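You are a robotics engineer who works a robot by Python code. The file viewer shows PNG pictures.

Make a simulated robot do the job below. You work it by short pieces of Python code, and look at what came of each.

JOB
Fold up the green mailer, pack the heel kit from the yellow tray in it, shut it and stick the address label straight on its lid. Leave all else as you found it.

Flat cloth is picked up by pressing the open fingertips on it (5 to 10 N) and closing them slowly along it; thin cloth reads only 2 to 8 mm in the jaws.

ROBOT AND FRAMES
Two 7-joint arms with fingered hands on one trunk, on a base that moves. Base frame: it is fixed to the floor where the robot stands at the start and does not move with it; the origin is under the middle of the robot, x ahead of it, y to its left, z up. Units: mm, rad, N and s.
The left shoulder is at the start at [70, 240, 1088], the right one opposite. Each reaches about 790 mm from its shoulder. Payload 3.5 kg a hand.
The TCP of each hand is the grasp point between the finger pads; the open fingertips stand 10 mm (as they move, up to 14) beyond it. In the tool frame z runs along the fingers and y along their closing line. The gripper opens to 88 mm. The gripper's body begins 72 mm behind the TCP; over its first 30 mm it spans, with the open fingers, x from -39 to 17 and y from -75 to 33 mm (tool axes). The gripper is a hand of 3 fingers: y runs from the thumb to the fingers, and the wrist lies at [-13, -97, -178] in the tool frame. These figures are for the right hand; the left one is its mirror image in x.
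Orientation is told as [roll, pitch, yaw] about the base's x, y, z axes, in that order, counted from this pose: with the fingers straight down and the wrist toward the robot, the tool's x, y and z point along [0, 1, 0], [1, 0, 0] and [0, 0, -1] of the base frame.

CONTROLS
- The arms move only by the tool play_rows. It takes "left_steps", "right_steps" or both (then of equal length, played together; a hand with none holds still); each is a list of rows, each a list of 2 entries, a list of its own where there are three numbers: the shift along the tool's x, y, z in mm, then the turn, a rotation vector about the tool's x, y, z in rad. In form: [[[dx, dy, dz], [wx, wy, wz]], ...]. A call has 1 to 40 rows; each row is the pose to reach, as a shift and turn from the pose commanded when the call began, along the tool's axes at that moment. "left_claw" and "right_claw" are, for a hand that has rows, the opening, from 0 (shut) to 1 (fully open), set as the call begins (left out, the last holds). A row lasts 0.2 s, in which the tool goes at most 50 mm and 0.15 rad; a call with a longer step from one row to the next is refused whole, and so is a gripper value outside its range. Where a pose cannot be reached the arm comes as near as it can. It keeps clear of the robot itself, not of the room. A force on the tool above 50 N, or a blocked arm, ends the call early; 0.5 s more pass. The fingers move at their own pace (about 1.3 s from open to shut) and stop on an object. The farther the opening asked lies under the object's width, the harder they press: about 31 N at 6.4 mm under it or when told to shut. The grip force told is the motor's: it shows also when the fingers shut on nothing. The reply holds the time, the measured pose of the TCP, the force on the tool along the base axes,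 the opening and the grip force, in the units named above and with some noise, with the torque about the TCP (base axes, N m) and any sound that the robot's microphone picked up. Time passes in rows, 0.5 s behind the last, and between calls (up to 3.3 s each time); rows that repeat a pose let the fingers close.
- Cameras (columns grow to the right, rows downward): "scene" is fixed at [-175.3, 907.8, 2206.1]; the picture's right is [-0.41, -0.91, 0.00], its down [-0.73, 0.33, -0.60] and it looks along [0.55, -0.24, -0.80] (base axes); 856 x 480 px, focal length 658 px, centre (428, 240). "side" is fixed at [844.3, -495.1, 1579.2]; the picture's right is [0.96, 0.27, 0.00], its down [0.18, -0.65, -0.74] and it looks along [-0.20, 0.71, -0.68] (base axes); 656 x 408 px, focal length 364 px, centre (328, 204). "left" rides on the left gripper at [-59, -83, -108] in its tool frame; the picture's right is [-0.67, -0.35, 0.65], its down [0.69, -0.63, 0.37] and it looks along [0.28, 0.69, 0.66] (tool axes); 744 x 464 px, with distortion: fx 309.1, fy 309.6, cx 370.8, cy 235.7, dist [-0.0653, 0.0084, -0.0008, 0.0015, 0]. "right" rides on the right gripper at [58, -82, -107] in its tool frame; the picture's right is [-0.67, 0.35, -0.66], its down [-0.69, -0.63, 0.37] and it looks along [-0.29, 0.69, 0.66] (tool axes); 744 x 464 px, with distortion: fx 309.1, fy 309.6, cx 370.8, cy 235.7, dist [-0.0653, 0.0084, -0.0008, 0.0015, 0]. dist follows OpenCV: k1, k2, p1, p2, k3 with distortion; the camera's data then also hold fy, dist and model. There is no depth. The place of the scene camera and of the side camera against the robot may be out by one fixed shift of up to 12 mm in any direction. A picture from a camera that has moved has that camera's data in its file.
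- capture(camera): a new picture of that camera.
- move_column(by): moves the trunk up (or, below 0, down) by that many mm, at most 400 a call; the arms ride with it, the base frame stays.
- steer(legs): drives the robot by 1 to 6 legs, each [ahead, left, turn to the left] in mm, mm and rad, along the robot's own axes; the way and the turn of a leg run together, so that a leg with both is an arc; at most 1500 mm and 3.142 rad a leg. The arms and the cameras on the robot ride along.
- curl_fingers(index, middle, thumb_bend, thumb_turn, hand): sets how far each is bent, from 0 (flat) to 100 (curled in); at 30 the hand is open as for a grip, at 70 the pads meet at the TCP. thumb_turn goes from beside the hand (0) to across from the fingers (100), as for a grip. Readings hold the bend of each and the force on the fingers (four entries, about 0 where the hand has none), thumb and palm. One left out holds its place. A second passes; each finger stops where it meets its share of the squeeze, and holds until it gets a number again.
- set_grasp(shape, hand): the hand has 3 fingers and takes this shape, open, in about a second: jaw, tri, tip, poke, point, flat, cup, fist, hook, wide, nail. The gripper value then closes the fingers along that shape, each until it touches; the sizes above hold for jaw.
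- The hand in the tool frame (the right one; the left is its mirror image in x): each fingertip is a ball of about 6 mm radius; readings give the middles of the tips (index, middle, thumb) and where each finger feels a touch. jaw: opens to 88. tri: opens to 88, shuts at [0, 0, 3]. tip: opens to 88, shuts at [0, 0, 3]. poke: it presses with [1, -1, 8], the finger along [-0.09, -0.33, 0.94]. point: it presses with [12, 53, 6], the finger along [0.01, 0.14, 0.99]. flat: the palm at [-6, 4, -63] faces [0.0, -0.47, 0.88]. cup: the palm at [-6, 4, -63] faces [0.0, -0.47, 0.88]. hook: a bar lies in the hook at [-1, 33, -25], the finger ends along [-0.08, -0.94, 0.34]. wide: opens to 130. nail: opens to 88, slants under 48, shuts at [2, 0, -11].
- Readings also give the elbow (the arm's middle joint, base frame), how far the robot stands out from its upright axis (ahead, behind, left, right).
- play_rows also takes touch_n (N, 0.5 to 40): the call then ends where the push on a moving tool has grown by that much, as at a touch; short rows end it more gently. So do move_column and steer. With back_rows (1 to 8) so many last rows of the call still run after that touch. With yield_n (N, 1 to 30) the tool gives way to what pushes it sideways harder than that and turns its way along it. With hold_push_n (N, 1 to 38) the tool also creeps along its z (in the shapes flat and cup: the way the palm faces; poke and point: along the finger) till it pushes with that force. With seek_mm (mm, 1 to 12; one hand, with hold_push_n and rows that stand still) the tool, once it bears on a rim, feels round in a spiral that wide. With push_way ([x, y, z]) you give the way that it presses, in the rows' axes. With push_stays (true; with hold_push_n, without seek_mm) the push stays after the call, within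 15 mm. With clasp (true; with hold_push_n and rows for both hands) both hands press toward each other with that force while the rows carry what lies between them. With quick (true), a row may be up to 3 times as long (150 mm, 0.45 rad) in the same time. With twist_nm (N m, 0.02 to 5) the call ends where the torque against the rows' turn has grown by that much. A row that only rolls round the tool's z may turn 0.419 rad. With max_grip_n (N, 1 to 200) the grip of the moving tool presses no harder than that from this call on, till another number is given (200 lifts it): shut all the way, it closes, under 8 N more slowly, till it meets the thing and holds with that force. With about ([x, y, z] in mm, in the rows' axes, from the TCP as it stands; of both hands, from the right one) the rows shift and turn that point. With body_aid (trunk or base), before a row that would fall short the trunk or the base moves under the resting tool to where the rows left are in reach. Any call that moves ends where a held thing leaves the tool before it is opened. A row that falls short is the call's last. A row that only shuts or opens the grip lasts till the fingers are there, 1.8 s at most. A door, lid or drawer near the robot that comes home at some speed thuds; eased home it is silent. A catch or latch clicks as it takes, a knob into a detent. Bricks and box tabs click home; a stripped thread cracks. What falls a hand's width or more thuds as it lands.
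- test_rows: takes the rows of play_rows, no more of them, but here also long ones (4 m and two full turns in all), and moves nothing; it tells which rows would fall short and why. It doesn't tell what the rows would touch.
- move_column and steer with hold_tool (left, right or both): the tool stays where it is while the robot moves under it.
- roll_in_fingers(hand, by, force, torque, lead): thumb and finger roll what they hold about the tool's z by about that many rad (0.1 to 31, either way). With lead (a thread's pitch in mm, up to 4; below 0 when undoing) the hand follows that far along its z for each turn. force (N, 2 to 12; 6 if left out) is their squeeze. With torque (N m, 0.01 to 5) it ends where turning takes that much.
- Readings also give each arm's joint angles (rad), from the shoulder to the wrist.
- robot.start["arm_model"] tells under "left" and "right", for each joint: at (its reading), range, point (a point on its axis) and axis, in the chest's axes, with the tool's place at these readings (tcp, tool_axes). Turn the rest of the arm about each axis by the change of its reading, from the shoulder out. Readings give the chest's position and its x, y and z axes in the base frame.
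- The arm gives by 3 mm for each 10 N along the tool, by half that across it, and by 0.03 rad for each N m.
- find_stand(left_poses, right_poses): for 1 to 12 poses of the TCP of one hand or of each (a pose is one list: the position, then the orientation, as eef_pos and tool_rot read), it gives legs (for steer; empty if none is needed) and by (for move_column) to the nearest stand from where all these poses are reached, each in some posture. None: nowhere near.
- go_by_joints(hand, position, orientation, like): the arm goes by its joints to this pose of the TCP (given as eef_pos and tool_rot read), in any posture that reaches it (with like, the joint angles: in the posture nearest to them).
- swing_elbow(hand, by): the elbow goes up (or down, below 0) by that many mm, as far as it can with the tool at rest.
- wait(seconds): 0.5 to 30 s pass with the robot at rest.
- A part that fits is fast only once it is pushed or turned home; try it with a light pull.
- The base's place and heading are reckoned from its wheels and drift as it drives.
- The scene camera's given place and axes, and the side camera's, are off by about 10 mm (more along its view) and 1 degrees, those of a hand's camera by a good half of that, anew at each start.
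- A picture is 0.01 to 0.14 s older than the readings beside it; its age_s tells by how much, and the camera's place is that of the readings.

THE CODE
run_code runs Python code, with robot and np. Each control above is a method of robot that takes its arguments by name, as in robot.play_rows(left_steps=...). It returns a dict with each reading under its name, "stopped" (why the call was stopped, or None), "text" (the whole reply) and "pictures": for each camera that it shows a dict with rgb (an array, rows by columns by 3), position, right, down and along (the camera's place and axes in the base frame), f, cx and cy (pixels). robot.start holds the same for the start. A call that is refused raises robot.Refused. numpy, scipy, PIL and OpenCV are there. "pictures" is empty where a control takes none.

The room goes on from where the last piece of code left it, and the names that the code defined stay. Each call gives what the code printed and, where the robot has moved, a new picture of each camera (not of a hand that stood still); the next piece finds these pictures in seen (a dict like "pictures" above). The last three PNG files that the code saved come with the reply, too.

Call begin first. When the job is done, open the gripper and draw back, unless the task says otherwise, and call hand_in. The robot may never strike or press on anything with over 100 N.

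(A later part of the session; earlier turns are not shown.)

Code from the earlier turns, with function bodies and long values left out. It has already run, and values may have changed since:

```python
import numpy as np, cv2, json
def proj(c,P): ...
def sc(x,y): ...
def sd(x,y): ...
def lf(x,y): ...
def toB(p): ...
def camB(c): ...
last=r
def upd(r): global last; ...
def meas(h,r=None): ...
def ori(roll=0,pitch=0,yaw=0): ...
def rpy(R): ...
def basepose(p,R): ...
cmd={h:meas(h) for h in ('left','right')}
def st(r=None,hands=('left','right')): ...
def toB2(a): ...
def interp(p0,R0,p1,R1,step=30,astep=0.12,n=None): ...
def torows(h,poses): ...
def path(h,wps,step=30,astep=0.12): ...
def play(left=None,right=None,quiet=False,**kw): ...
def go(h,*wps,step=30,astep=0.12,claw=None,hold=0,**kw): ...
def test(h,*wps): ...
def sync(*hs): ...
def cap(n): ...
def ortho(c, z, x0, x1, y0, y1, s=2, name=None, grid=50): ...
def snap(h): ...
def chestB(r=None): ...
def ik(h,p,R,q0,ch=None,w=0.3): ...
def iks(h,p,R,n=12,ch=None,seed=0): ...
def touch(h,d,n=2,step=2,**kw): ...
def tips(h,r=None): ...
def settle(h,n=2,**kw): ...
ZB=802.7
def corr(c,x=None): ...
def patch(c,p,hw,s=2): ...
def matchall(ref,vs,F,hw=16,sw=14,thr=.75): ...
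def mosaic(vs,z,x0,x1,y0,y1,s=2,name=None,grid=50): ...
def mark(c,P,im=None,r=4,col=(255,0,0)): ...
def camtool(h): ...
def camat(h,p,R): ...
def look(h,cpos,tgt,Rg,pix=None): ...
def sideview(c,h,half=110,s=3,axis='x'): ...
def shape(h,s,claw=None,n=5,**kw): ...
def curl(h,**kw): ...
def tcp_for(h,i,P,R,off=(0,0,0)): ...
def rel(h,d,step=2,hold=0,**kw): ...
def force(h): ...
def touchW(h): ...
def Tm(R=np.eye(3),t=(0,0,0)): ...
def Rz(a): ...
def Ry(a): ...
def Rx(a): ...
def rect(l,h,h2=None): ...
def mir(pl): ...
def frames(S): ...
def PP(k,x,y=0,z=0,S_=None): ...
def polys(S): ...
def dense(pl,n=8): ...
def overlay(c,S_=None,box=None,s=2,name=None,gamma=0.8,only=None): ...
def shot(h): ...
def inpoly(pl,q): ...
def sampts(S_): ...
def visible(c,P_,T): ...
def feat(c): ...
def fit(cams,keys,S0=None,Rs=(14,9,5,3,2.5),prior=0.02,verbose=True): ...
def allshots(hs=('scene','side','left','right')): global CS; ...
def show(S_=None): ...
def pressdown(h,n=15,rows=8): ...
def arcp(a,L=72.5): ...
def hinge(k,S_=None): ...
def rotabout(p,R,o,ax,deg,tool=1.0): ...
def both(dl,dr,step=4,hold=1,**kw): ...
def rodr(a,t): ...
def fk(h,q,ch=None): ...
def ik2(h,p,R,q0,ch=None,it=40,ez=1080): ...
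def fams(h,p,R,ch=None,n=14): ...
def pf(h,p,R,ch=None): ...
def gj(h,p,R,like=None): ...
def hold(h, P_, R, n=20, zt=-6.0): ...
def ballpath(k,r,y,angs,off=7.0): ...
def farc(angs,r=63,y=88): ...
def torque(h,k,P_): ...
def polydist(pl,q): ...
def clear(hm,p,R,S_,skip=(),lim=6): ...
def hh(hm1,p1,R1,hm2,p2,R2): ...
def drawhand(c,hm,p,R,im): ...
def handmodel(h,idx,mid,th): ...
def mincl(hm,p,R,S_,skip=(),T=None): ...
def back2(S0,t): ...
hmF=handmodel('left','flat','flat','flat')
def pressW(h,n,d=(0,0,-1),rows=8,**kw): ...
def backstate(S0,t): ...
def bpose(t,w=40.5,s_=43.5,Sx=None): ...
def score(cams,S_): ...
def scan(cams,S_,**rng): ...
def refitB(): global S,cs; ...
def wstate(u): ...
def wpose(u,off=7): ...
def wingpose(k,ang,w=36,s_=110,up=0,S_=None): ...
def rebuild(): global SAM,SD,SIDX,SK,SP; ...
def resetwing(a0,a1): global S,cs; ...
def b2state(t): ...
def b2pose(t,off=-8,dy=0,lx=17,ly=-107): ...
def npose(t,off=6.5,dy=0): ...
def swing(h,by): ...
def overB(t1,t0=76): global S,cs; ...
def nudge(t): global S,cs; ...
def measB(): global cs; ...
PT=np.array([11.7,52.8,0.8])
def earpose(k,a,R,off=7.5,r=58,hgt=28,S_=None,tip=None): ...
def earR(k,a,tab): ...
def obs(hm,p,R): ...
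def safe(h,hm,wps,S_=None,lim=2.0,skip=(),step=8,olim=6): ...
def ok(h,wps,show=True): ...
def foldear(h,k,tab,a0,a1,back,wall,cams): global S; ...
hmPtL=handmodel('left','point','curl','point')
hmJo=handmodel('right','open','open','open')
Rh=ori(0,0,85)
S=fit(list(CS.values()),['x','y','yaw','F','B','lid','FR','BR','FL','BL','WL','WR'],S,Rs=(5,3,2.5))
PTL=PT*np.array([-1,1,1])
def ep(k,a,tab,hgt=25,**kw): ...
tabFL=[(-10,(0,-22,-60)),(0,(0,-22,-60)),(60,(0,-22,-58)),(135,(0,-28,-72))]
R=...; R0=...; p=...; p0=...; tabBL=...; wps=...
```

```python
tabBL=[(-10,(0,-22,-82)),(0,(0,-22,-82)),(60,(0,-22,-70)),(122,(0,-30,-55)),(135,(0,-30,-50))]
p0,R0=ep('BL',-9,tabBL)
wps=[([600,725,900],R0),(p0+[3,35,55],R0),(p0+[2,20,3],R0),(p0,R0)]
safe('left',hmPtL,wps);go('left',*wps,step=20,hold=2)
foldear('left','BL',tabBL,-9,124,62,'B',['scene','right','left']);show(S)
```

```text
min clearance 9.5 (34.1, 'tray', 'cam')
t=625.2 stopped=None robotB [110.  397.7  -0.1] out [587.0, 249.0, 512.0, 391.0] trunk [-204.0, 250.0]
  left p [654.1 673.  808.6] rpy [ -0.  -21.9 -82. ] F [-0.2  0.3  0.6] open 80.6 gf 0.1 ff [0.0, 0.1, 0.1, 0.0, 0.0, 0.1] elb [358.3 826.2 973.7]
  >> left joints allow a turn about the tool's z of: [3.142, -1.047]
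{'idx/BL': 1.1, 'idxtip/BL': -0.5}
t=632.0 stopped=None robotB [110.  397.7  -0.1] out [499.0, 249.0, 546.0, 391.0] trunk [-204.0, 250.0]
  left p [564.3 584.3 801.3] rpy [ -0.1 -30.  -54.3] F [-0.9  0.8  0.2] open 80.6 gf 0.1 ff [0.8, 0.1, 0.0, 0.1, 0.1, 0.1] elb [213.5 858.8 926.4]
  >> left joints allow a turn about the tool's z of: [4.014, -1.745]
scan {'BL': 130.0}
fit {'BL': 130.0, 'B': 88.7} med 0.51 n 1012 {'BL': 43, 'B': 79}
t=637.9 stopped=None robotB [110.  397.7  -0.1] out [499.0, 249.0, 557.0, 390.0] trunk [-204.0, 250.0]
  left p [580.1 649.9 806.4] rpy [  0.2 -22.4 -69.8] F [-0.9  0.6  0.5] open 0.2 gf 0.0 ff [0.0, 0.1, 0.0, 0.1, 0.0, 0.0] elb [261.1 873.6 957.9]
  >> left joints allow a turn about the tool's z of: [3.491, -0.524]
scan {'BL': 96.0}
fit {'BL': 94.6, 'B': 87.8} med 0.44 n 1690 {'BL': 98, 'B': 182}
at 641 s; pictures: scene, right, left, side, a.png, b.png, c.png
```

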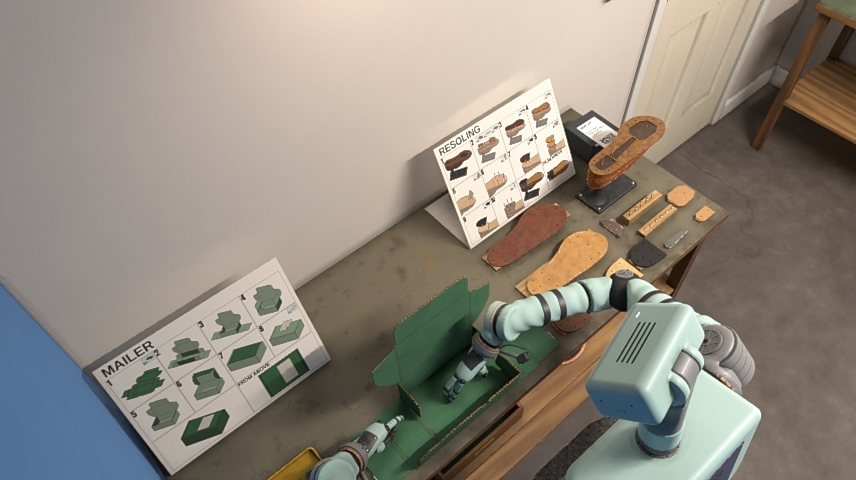

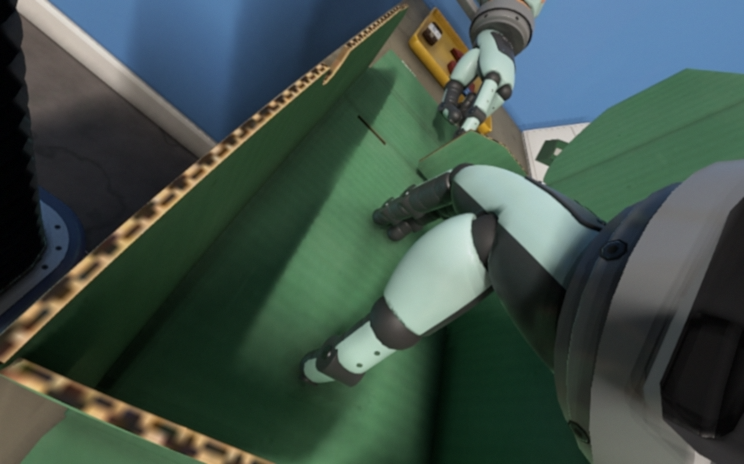

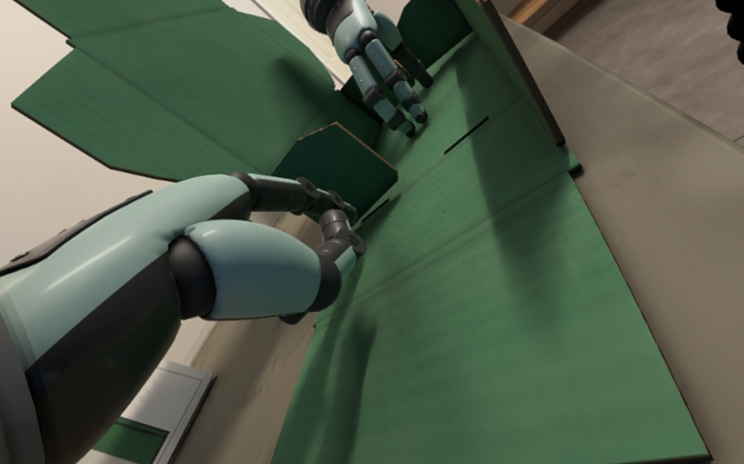

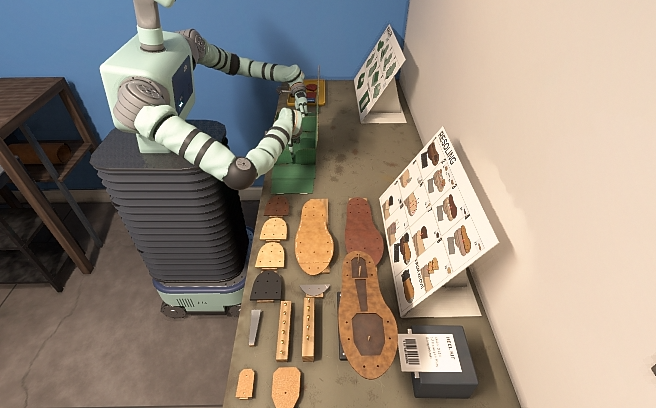

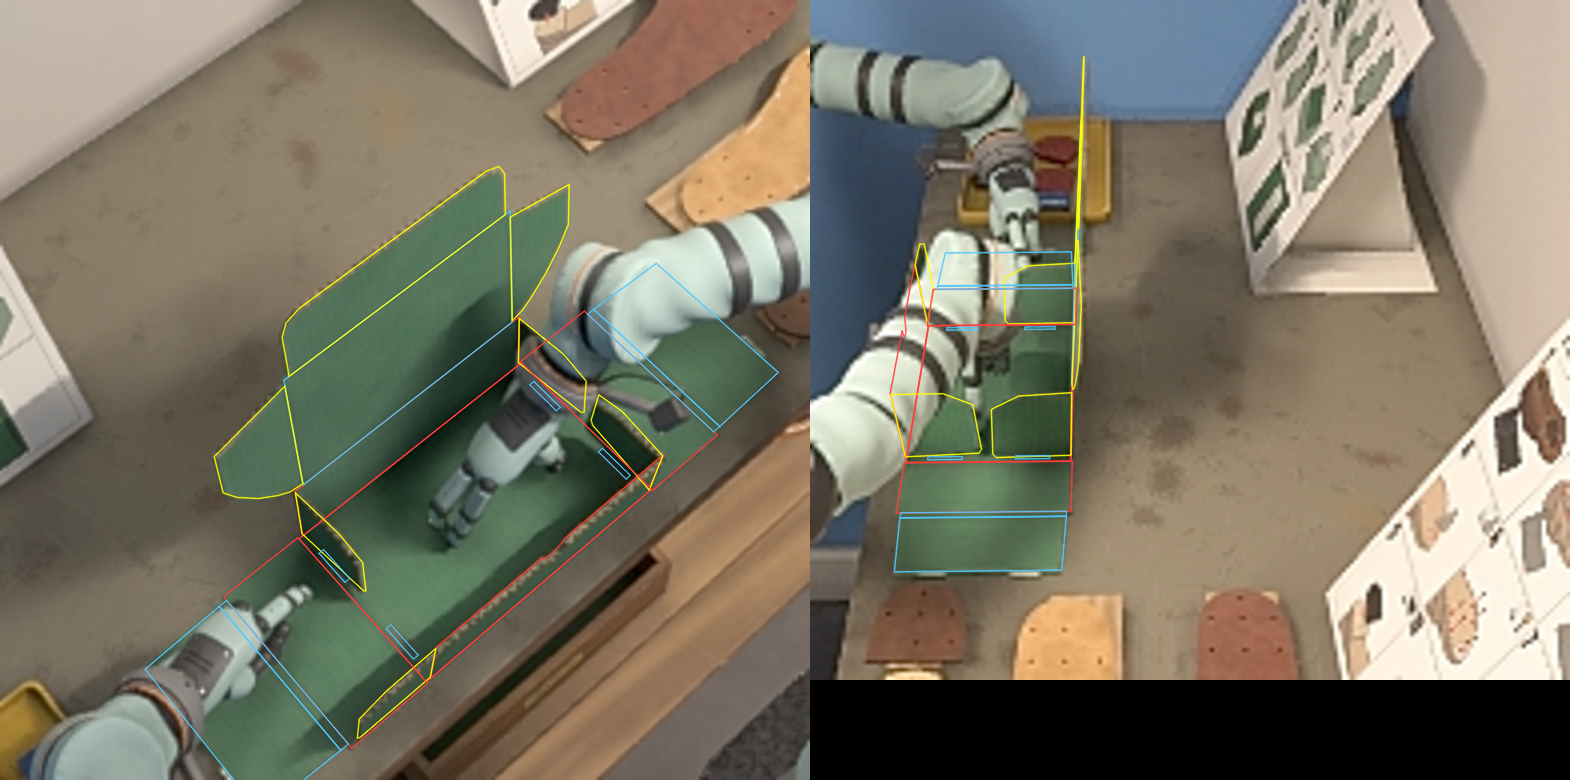

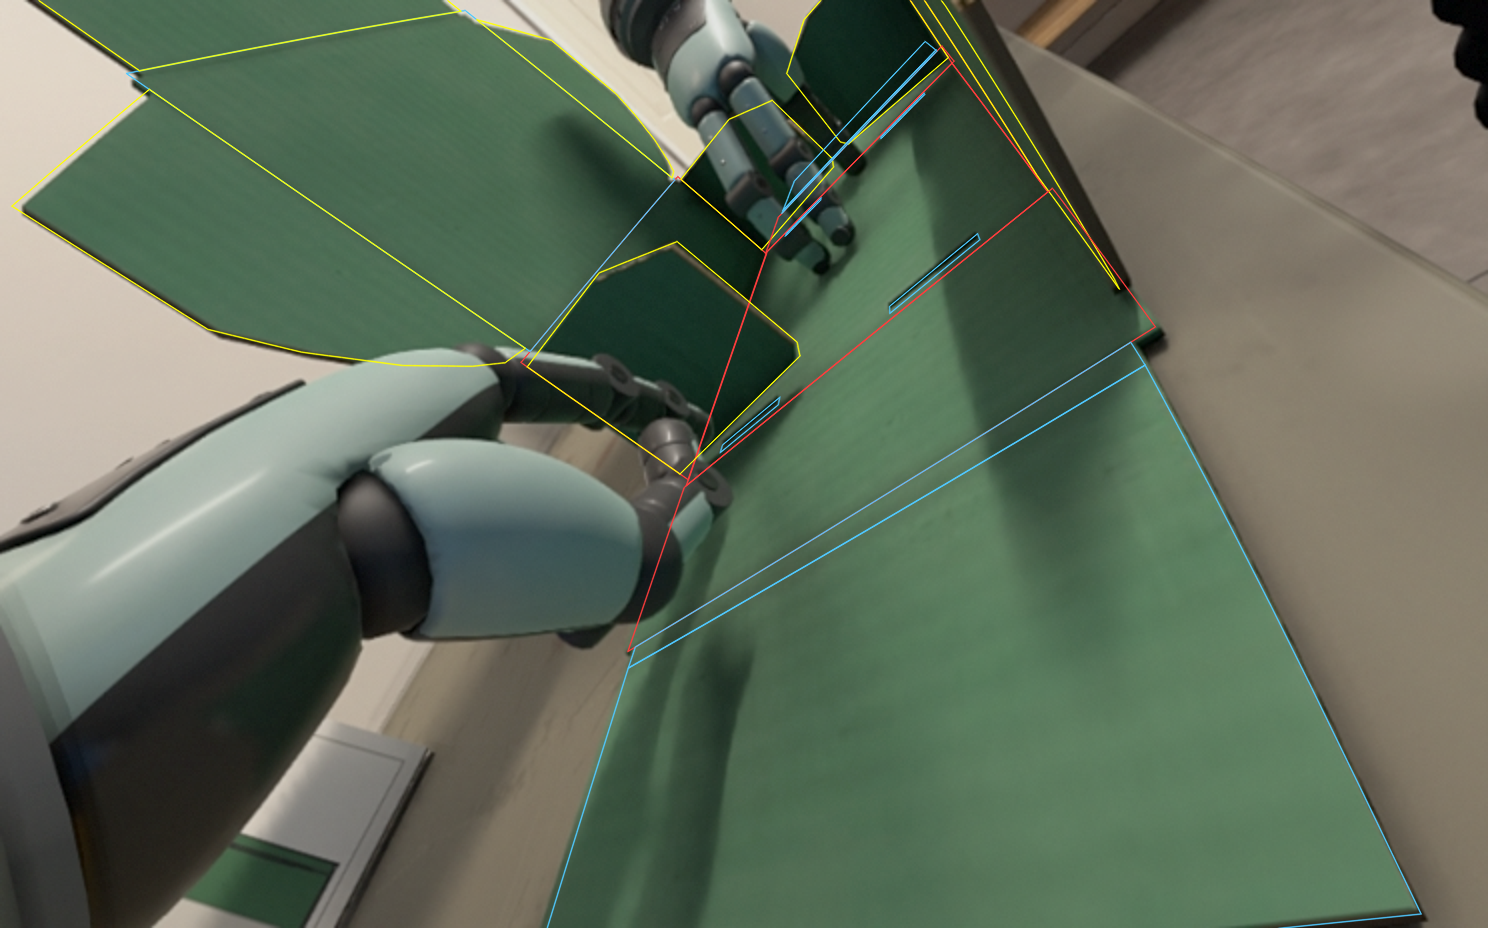

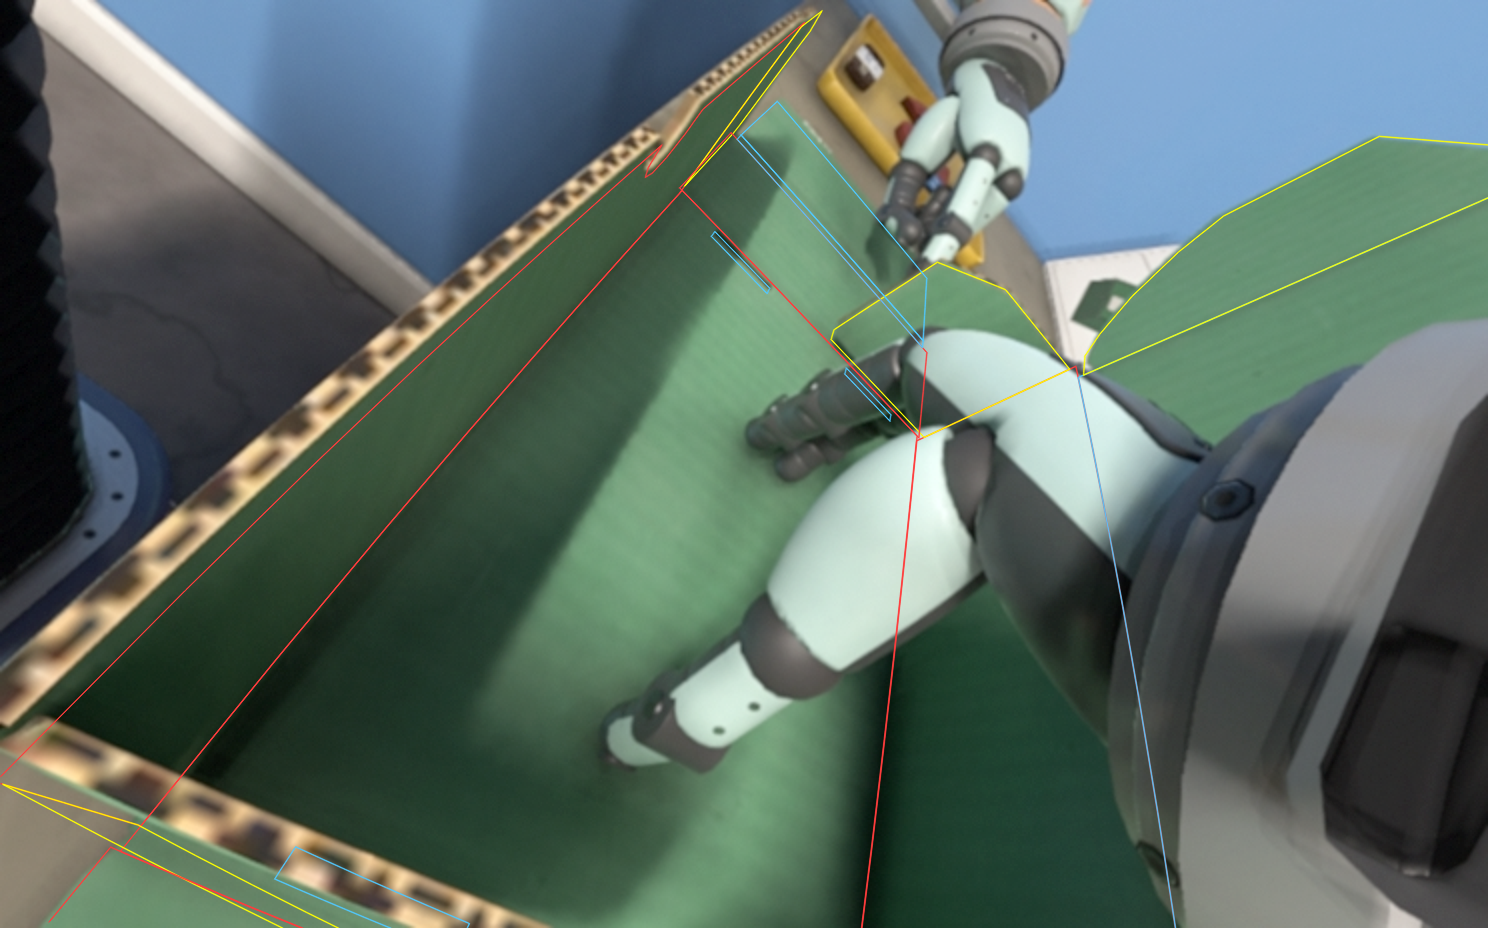

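```python
Rb=ori(0,-2,-65)
def epin(k,a,R,hgt=54,r=56,off=6.5): return earpose(k,a,R,off=-off,r=r,hgt=hgt,tip=PTL if k[1]=='L' else PT)
for a in (104,94,84,80):
    p,R=epin('BL',a,Rb);print(a,np.round(p),clear(hmPtL,p,R,dict(S,BL=min(a,94.6)),lim=12),hh(hmPtL,p,R,hmJo,*meas('right')))
p0,R0=epin('BL',103,Rb)
wps=[(cmd['left'][0]+[-10,15,80],None),(p0+[-5,10,45],R0),(p0,R0)]
safe('left',hmPtL,wps);go('left',*wps,step=20,hold=2)
play(left=[epin('BL',a,Rb) for a in np.linspace(103,83,6)[1:]]+[epin('BL',83,Rb)]*3)
cams=['scene','right','left']
allshots(cams);S2=scan(list(CS.values()),S,BL=(70,100));S2=fit(list(CS.values()),['BL','B'],S2,Rs=(5,3,2.5))
play(left=[epin('BL',a,Rb) for a in np.linspace(83,100,4)[1:]]);rel('left',[-5,0,45],step=15,hold=1)
allshots();S2=scan([CS[c] for c in cams],S2,BL=(70,100));S=fit(list(CS.values()),['BL','B'],S2,Rs=(5,3,2.5));overlay(CS['left'],S,None,2,'b.png')
```

```text
104 [572. 600. 857.] {'idx/BL': 10.4, 'mid/BL': 11.1, 'thtip/BL': 9.1, 'idxtip/BL': 9.4} (63.3, 'idxtip', 'mid')
94 [569. 610. 857.] {'idx/BL': 2.2, 'idxtip/BL': 0.3} (71.8, 'idxtip', 'mid')
84 [568. 619. 857.] {'idx/BL': 1.7, 'idxtip/BL': 0.3} (80.8, 'idxtip', 'mid')
80 [568. 623. 857.] {'idx/BL': 1.5, 'idxtip/BL': 0.3} (84.6, 'idxtip', 'mid')
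min clearance 5.8 (65.8, 'tray', 'wrist')
t=646.4 stopped=None robotB [110.  397.7  -0.1] out [499.0, 249.0, 567.0, 390.0] trunk [-204.0, 250.0]
  left p [569.7 601.2 856.4] rpy [ -0.2  -1.9 -64.9] F [ 0.1 -0.6 -0.6] open 0.2 gf 0.0 ff [0.0, 0.0, 0.0, 0.0, 0.0, 0.0] elb [ 318.5  886.1 1029.9]
  >> left joints allow a turn about the tool's z of: [4.189, -1.92]
t=648.4 stopped=None robotB [110.  397.7  -0.1] out [499.0, 249.0, 575.0, 390.0] trunk [-204.0, 250.0]
  left p [567.6 620.  857.5] rpy [ -0.2  -1.8 -64.9] F [ 0.7  0.2 -0.2] open 0.2 gf 0.0 ff [0.2, 0.0, 0.0, 0.0, 0.1, 0.1] elb [ 304.7  891.8 1035.3]
  >> left joints allow a turn about the tool's z of: [4.189, -1.92]
scan {'BL': 83.5}
fit {'BL': 82.5, 'B': 88.2} med 0.5 n 1129 {'BL': 64, 'B': 116}
t=652.2 stopped=None robotB [110.  397.7  -0.1] out [499.0, 249.0, 568.0, 390.0] trunk [-204.0, 250.0]
  left p [569.5 603.  858.1] rpy [ -0.1  -1.8 -64.9] F [-0.5  0.5  0.8] open 0.2 gf 0.1 ff [0.1, 0.0, 0.0, 0.0, 0.0, 0.0] elb [ 316.6  884.9 1031.9]
  >> left joints allow a turn about the tool's z of: [4.189, -1.92]
t=653.9 stopped=None robotB [110.  397.7  -0.1] out [499.0, 249.0, 575.0, 391.0] trunk [-204.0, 250.0]
  left p [563.9 604.6 901.2] rpy [ -0.1  -1.8 -64.8] F [0.1 1.2 0.8] open 0.2 gf 0.0 ff [0.0, 0.0, 0.0, 0.0, 0.0, 0.1] elb [ 315.5  895.6 1061.1]
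  >> left joints allow a turn about the tool's z of: [1.571, -1.745]
scan {'BL': 85.0}
fit {'BL': 84.2, 'B': 88.1} med 0.4 n 1579 {'BL': 81, 'B': 193}
at 656 s; pictures: scene, left, side, b.png
```

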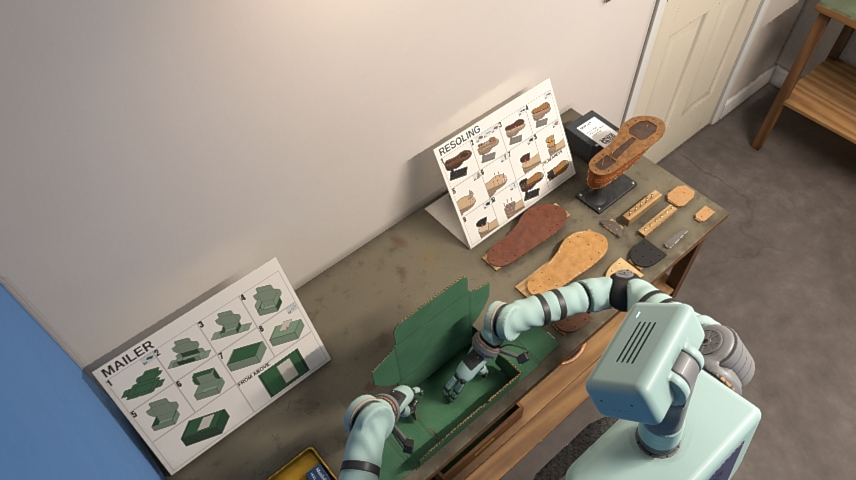

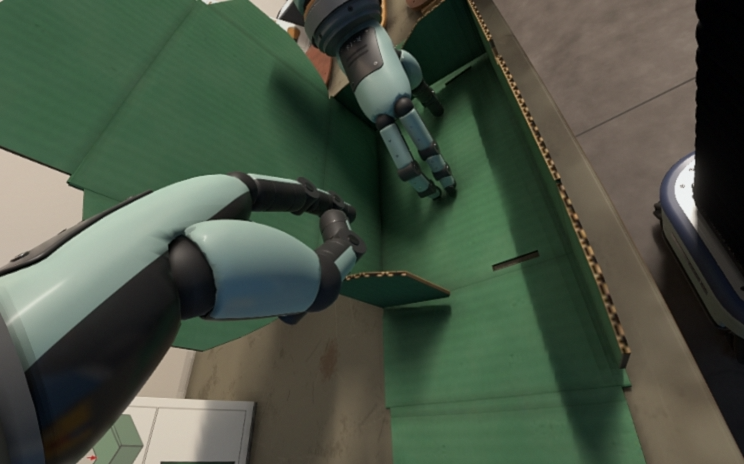

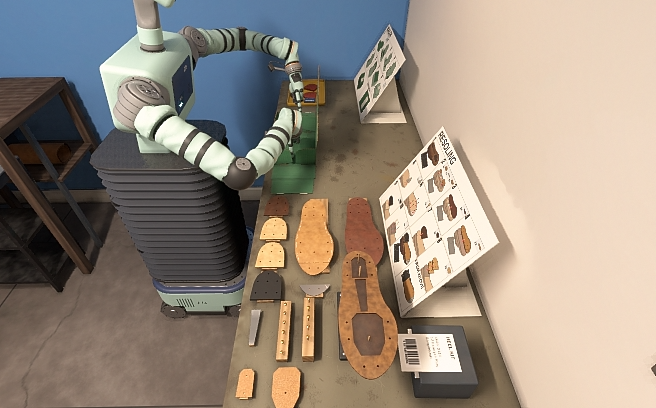

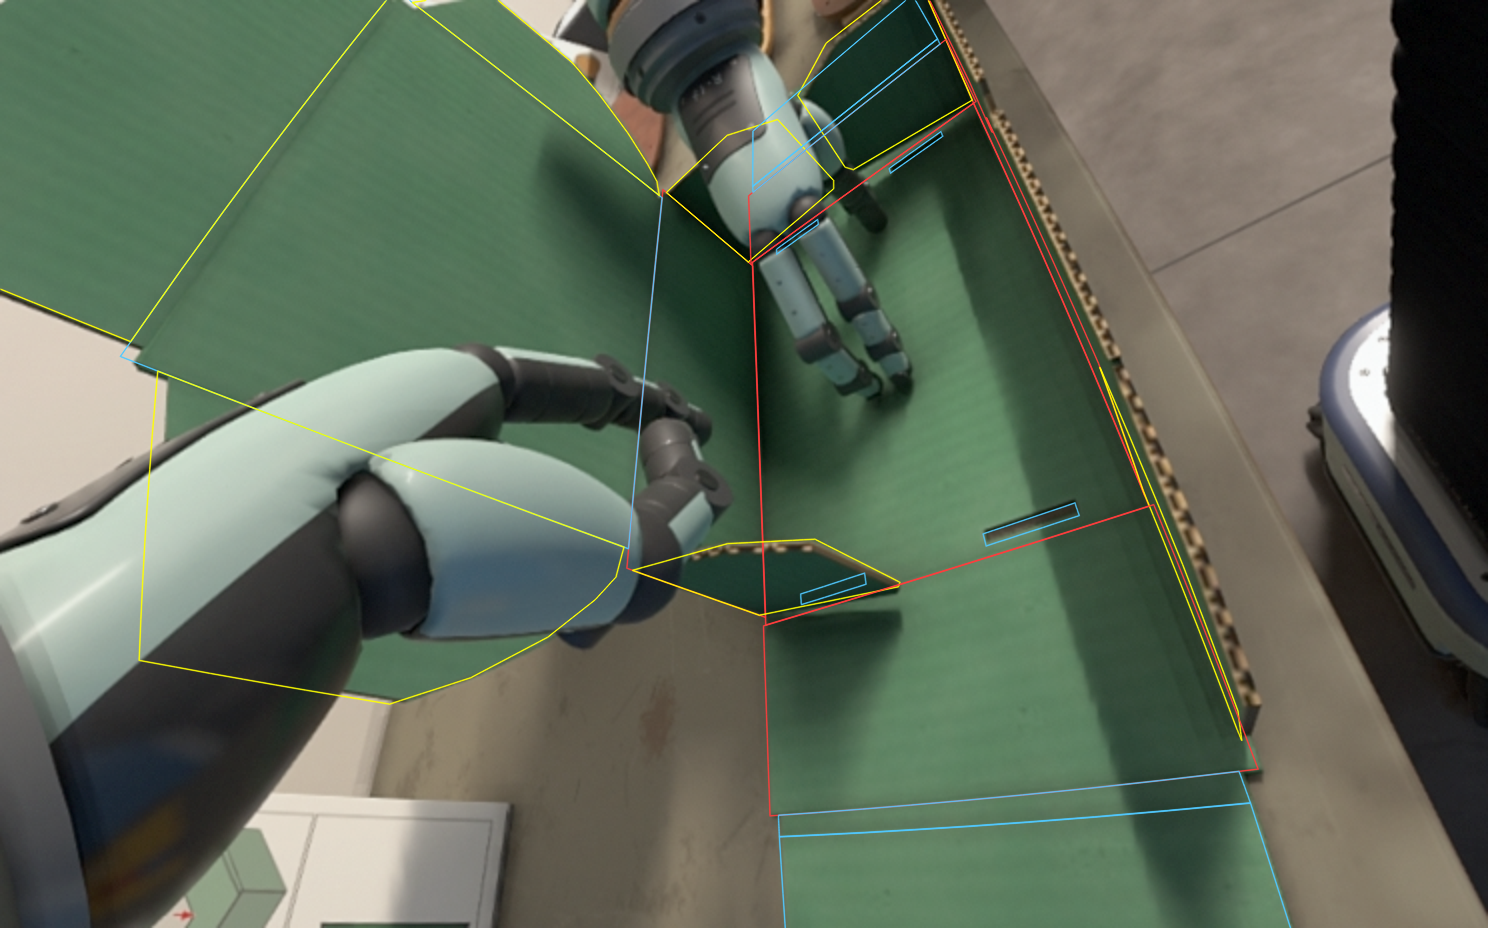

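```python
p0,R0=ep('FL',-11,tabFL)
wps=[([520,680,905],ori(0,-12,-62)),(p0+[0,35,50],R0),(p0+[0,20,3],R0),(p0,R0)]
safe('left',hmPtL,wps);assert ok('left',wps+[ep('FL',a,tabFL) for a in range(0,130,10)]);go('left',*wps,step=20,hold=2)
foldear('left','FL',tabFL,-11,113,58,'F',['scene','right','left']);overlay(CS['left'],S,None,2,'b.png');overlay(CS['right'],S,None,2,'c.png')
```

```text
min clearance 7.6 (79.8, 'tray', 'flange')
t=662.9 stopped=None robotB [110.  397.7  -0.1] out [500.0, 249.0, 589.0, 389.0] trunk [-204.0, 250.0]
  left p [449.6 670.7 805. ] rpy [  0.  -21.9 -59.8] F [-0.1  0.   0. ] open 0.2 gf 0.2 ff [0.0, 0.1, 0.1, 0.0, 0.0, 0.0] elb [119.  904.4 998.6]
  >> left joints allow a turn about the tool's z of: [3.84, -0.349]
{'idx/FL': 1.6, 'idxtip/FL': -0.3}
t=668.8 stopped=None robotB [110.  397.7  -0.1] out [500.0, 249.0, 564.0, 390.0] trunk [-204.0, 250.0]
  left p [533.  600.9 809.8] rpy [ -0.2 -26.2 -68. ] F [-0.2  0.9  0. ] open 80.6 gf 0.1 ff [0.8, 0.1, 0.1, 0.0, 0.0, 0.0] elb [220.3 876.9 950.8]
  >> left joints allow a turn about the tool's z of: [3.665, -0.349]
scan {'FL': 116.0}
fit {'FL': 116.0, 'F': 84.4} med 0.52 n 1160 {'FL': 91, 'F': 223}
t=674.5 stopped=None robotB [110.  397.7  -0.1] out [500.0, 249.0, 589.0, 390.0] trunk [-204.0, 250.0]
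  left p [513.1 651.8 811.9] rpy [ -0.1 -21.9 -58.2] F [-0.   0.6 -0.3] open 80.6 gf 0.1 ff [0.0, 0.0, 0.0, 0.0, 0.1, 0.0] elb [180.9 906.4 988.7]
  >> left joints allow a turn about the tool's z of: [3.84, -0.175]
scan {'FL': 84.5}
fit {'FL': 84.6, 'F': 84.5} med 0.5 n 1573 {'FL': 88, 'F': 213}
at 677 s; pictures: scene, left, side, b.png, c.png
```

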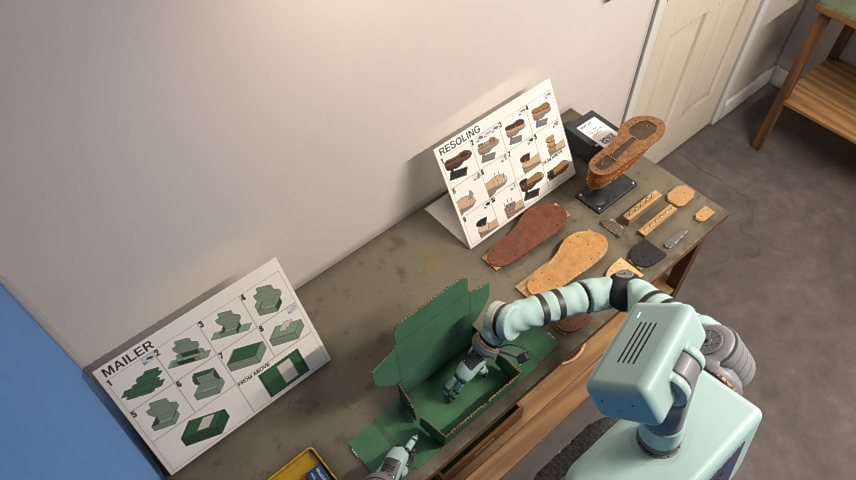

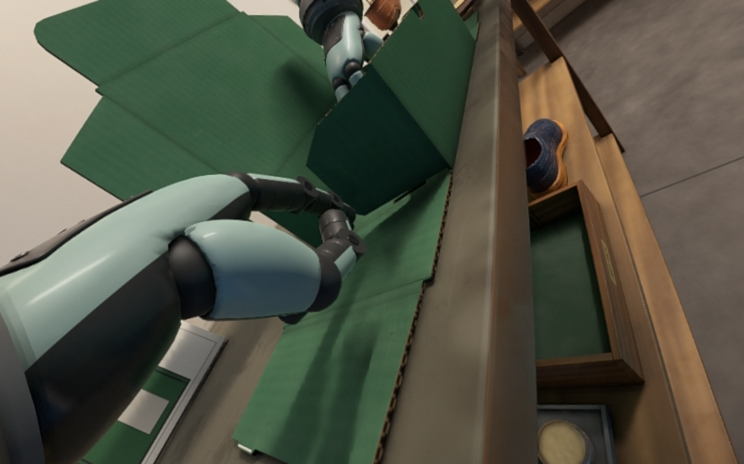

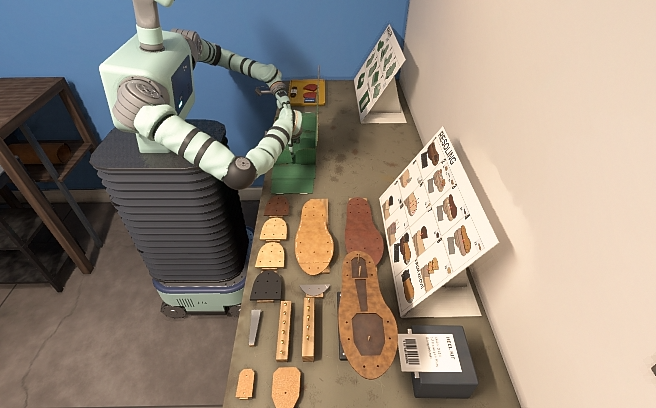

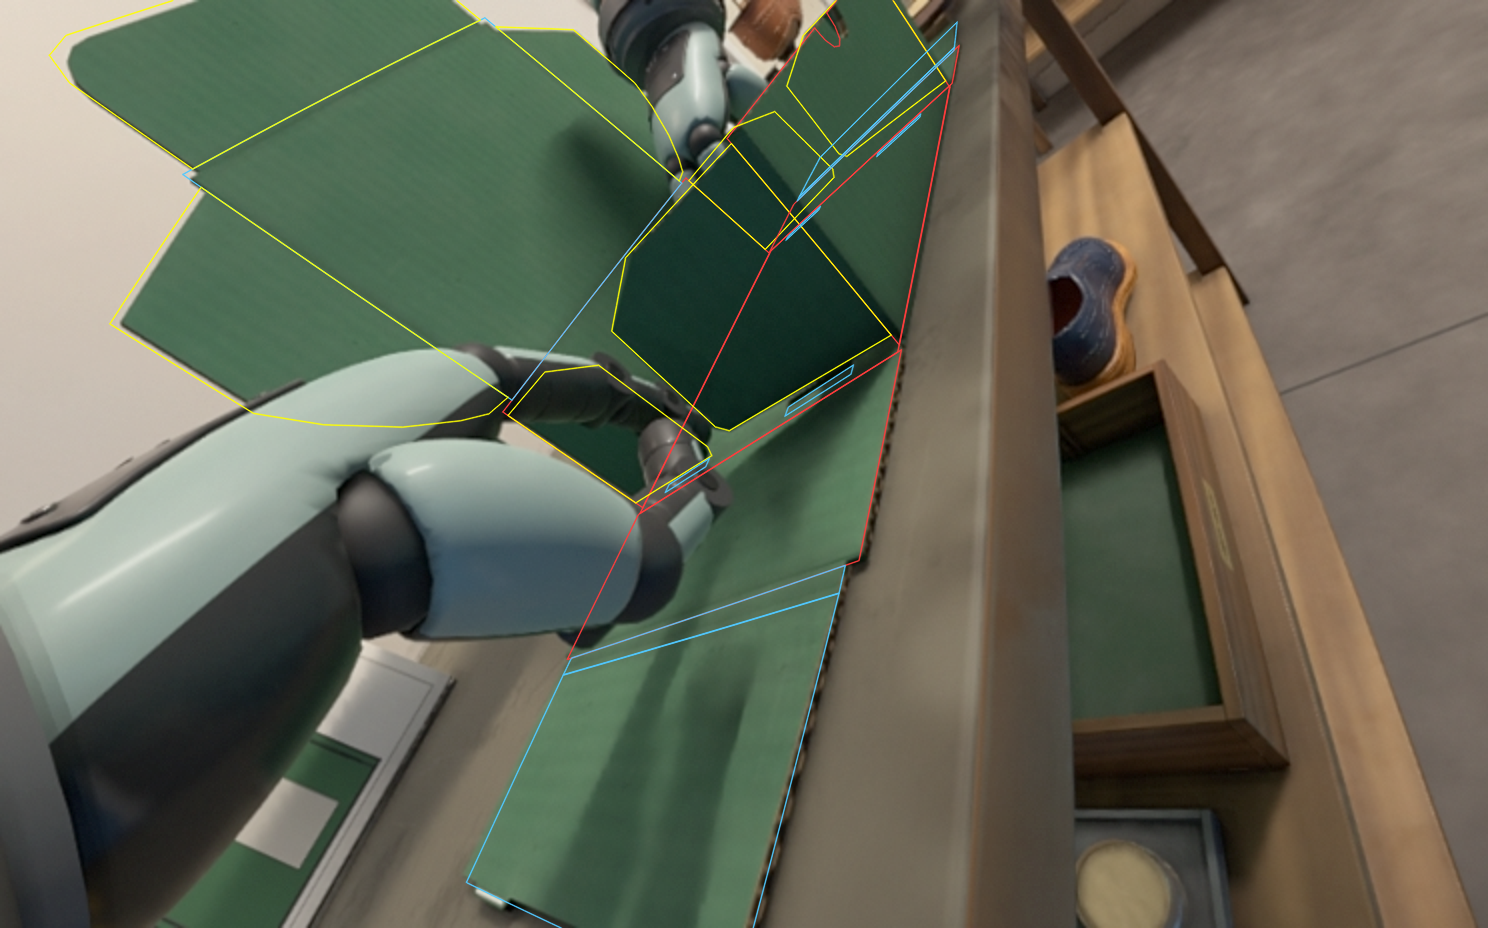

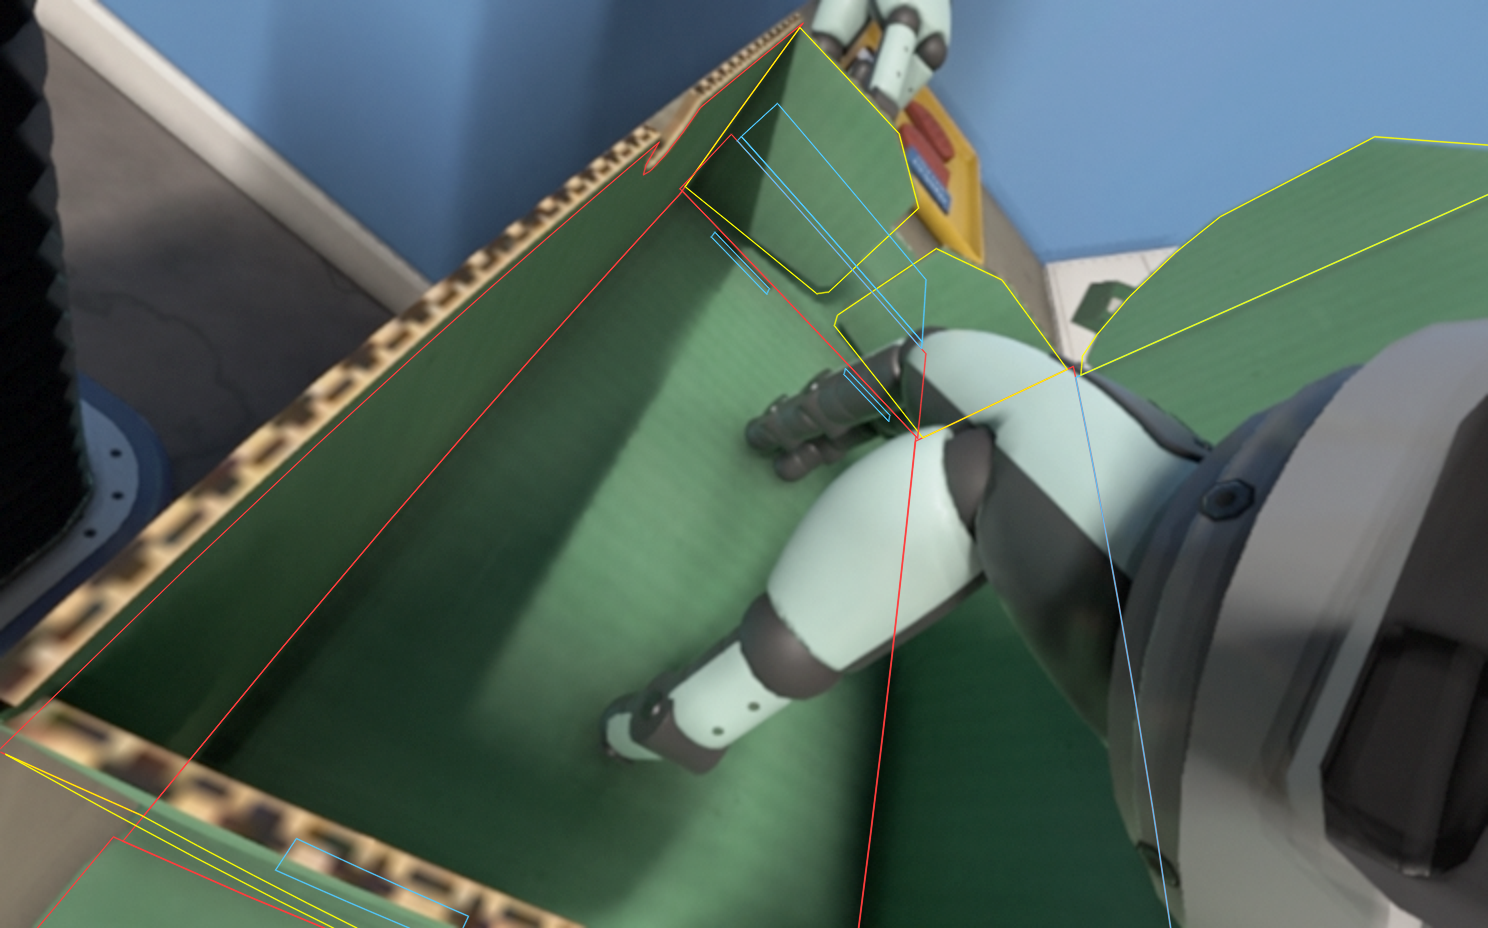

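```python
Rn=ori(0,-22,-55)
def fpose(a): return PP('F',60,-97,-7.7,dict(S,F=a))-Rn@PTL,Rn
for a in (78,84.5,88.5): p,R=fpose(a);print(a,np.round(p),clear(hmPtL,p,R,dict(S,F=max(a,84.5)),lim=12))
p0,R0=fpose(77)
wps=[(cmd['left'][0]+[-10,25,25],None),(p0+[-3,60,0],R0),(p0,R0)]
safe('left',hmPtL,wps);go('left',*wps,step=20,hold=2,quiet=True)
play(left=[fpose(a) for a in np.linspace(77,89,7)[1:]]+[fpose(89)]*3)
allshots(['scene','left','right']);S2=fit(list(CS.values()),['F'],dict(S,F=88),Rs=(5,3,2.5))
play(left=[fpose(a) for a in (83,77)],quiet=True)
wps=[(p0+[-3,50,40],R0),([520,700,960],ori(0,-22,-70))];safe('left',hmPtL,wps);go('left',*wps,step=25)
allshots();S=fit(list(CS.values()),['x','y','yaw','F','B','lid','FL','BL','FR','BR'],S2,Rs=(5,3,2.5));show(S)
```

```text
78 [447. 598. 840.] {'idx/F': 3.8, 'idxtip/F': 4.1, 'idx/FL': 11.3}
84.5 [454. 598. 842.] {'idx/F': -2.9, 'idxtip/F': -2.6, 'idx/FL': 7.7, 'idxtip/FL': 9.5}
88.5 [458. 598. 843.] {'idx/F': -2.1, 'idxtip/F': -1.8, 'idx/FL': 8.3, 'idxtip/FL': 9.8}
min clearance 4.8 (71.7, 'tray', 'flange')
t=684.5 stopped=None robotB [110.  397.7  -0.1] out [500.0, 249.0, 599.0, 389.0] trunk [-204.0, 250.0]
  left p [457.8 598.1 844.3] rpy [  0.2 -22.1 -55.5] F [ 0.1 -0.1  0. ] open 0.3 gf 0.0 ff [0.7, 0.1, 0.0, 0.1, 0.0, 0.0] elb [ 159.7  915.6 1015.3]
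  >> left joints allow a turn about the tool's z of: [3.84, -0.524]
fit {'F': 89.8} med 0.6 n 1078 {'F': 215}
min clearance 4.9 (152.2, 'tray', 'flange')
t=691.0 stopped=None robotB [110.  397.7  -0.1] out [499.0, 249.0, 605.0, 390.0] trunk [-204.0, 250.0]
  left p [518.7 700.5 958.9] rpy [ -0.3 -22.1 -69.8] F [0.4 0.2 0. ] open 80.4 gf 0.2 ff [0.1, 0.1, 0.0, 0.0, 0.0, 0.0] elb [ 203.3  930.9 1086.1]
  >> left joints allow a turn about the tool's z of: [0.698, -0.698]
fit {'x': 559.7, 'y': 454.2, 'yaw': 0.2, 'F': 88.8, 'B': 87.7, 'lid': -1.1, 'FL': 85.4, 'BL': 85.1, 'FR': 90.2, 'BR': 83.3} med 0.49 n 1761 {'F': 230, 'B': 195, 'lid': 147, 'FL': 89, 'BL': 105, 'FR': 83, 'BR': 64}
at 694 s; pictures: scene, left, side, a.png, b.png, c.png
```

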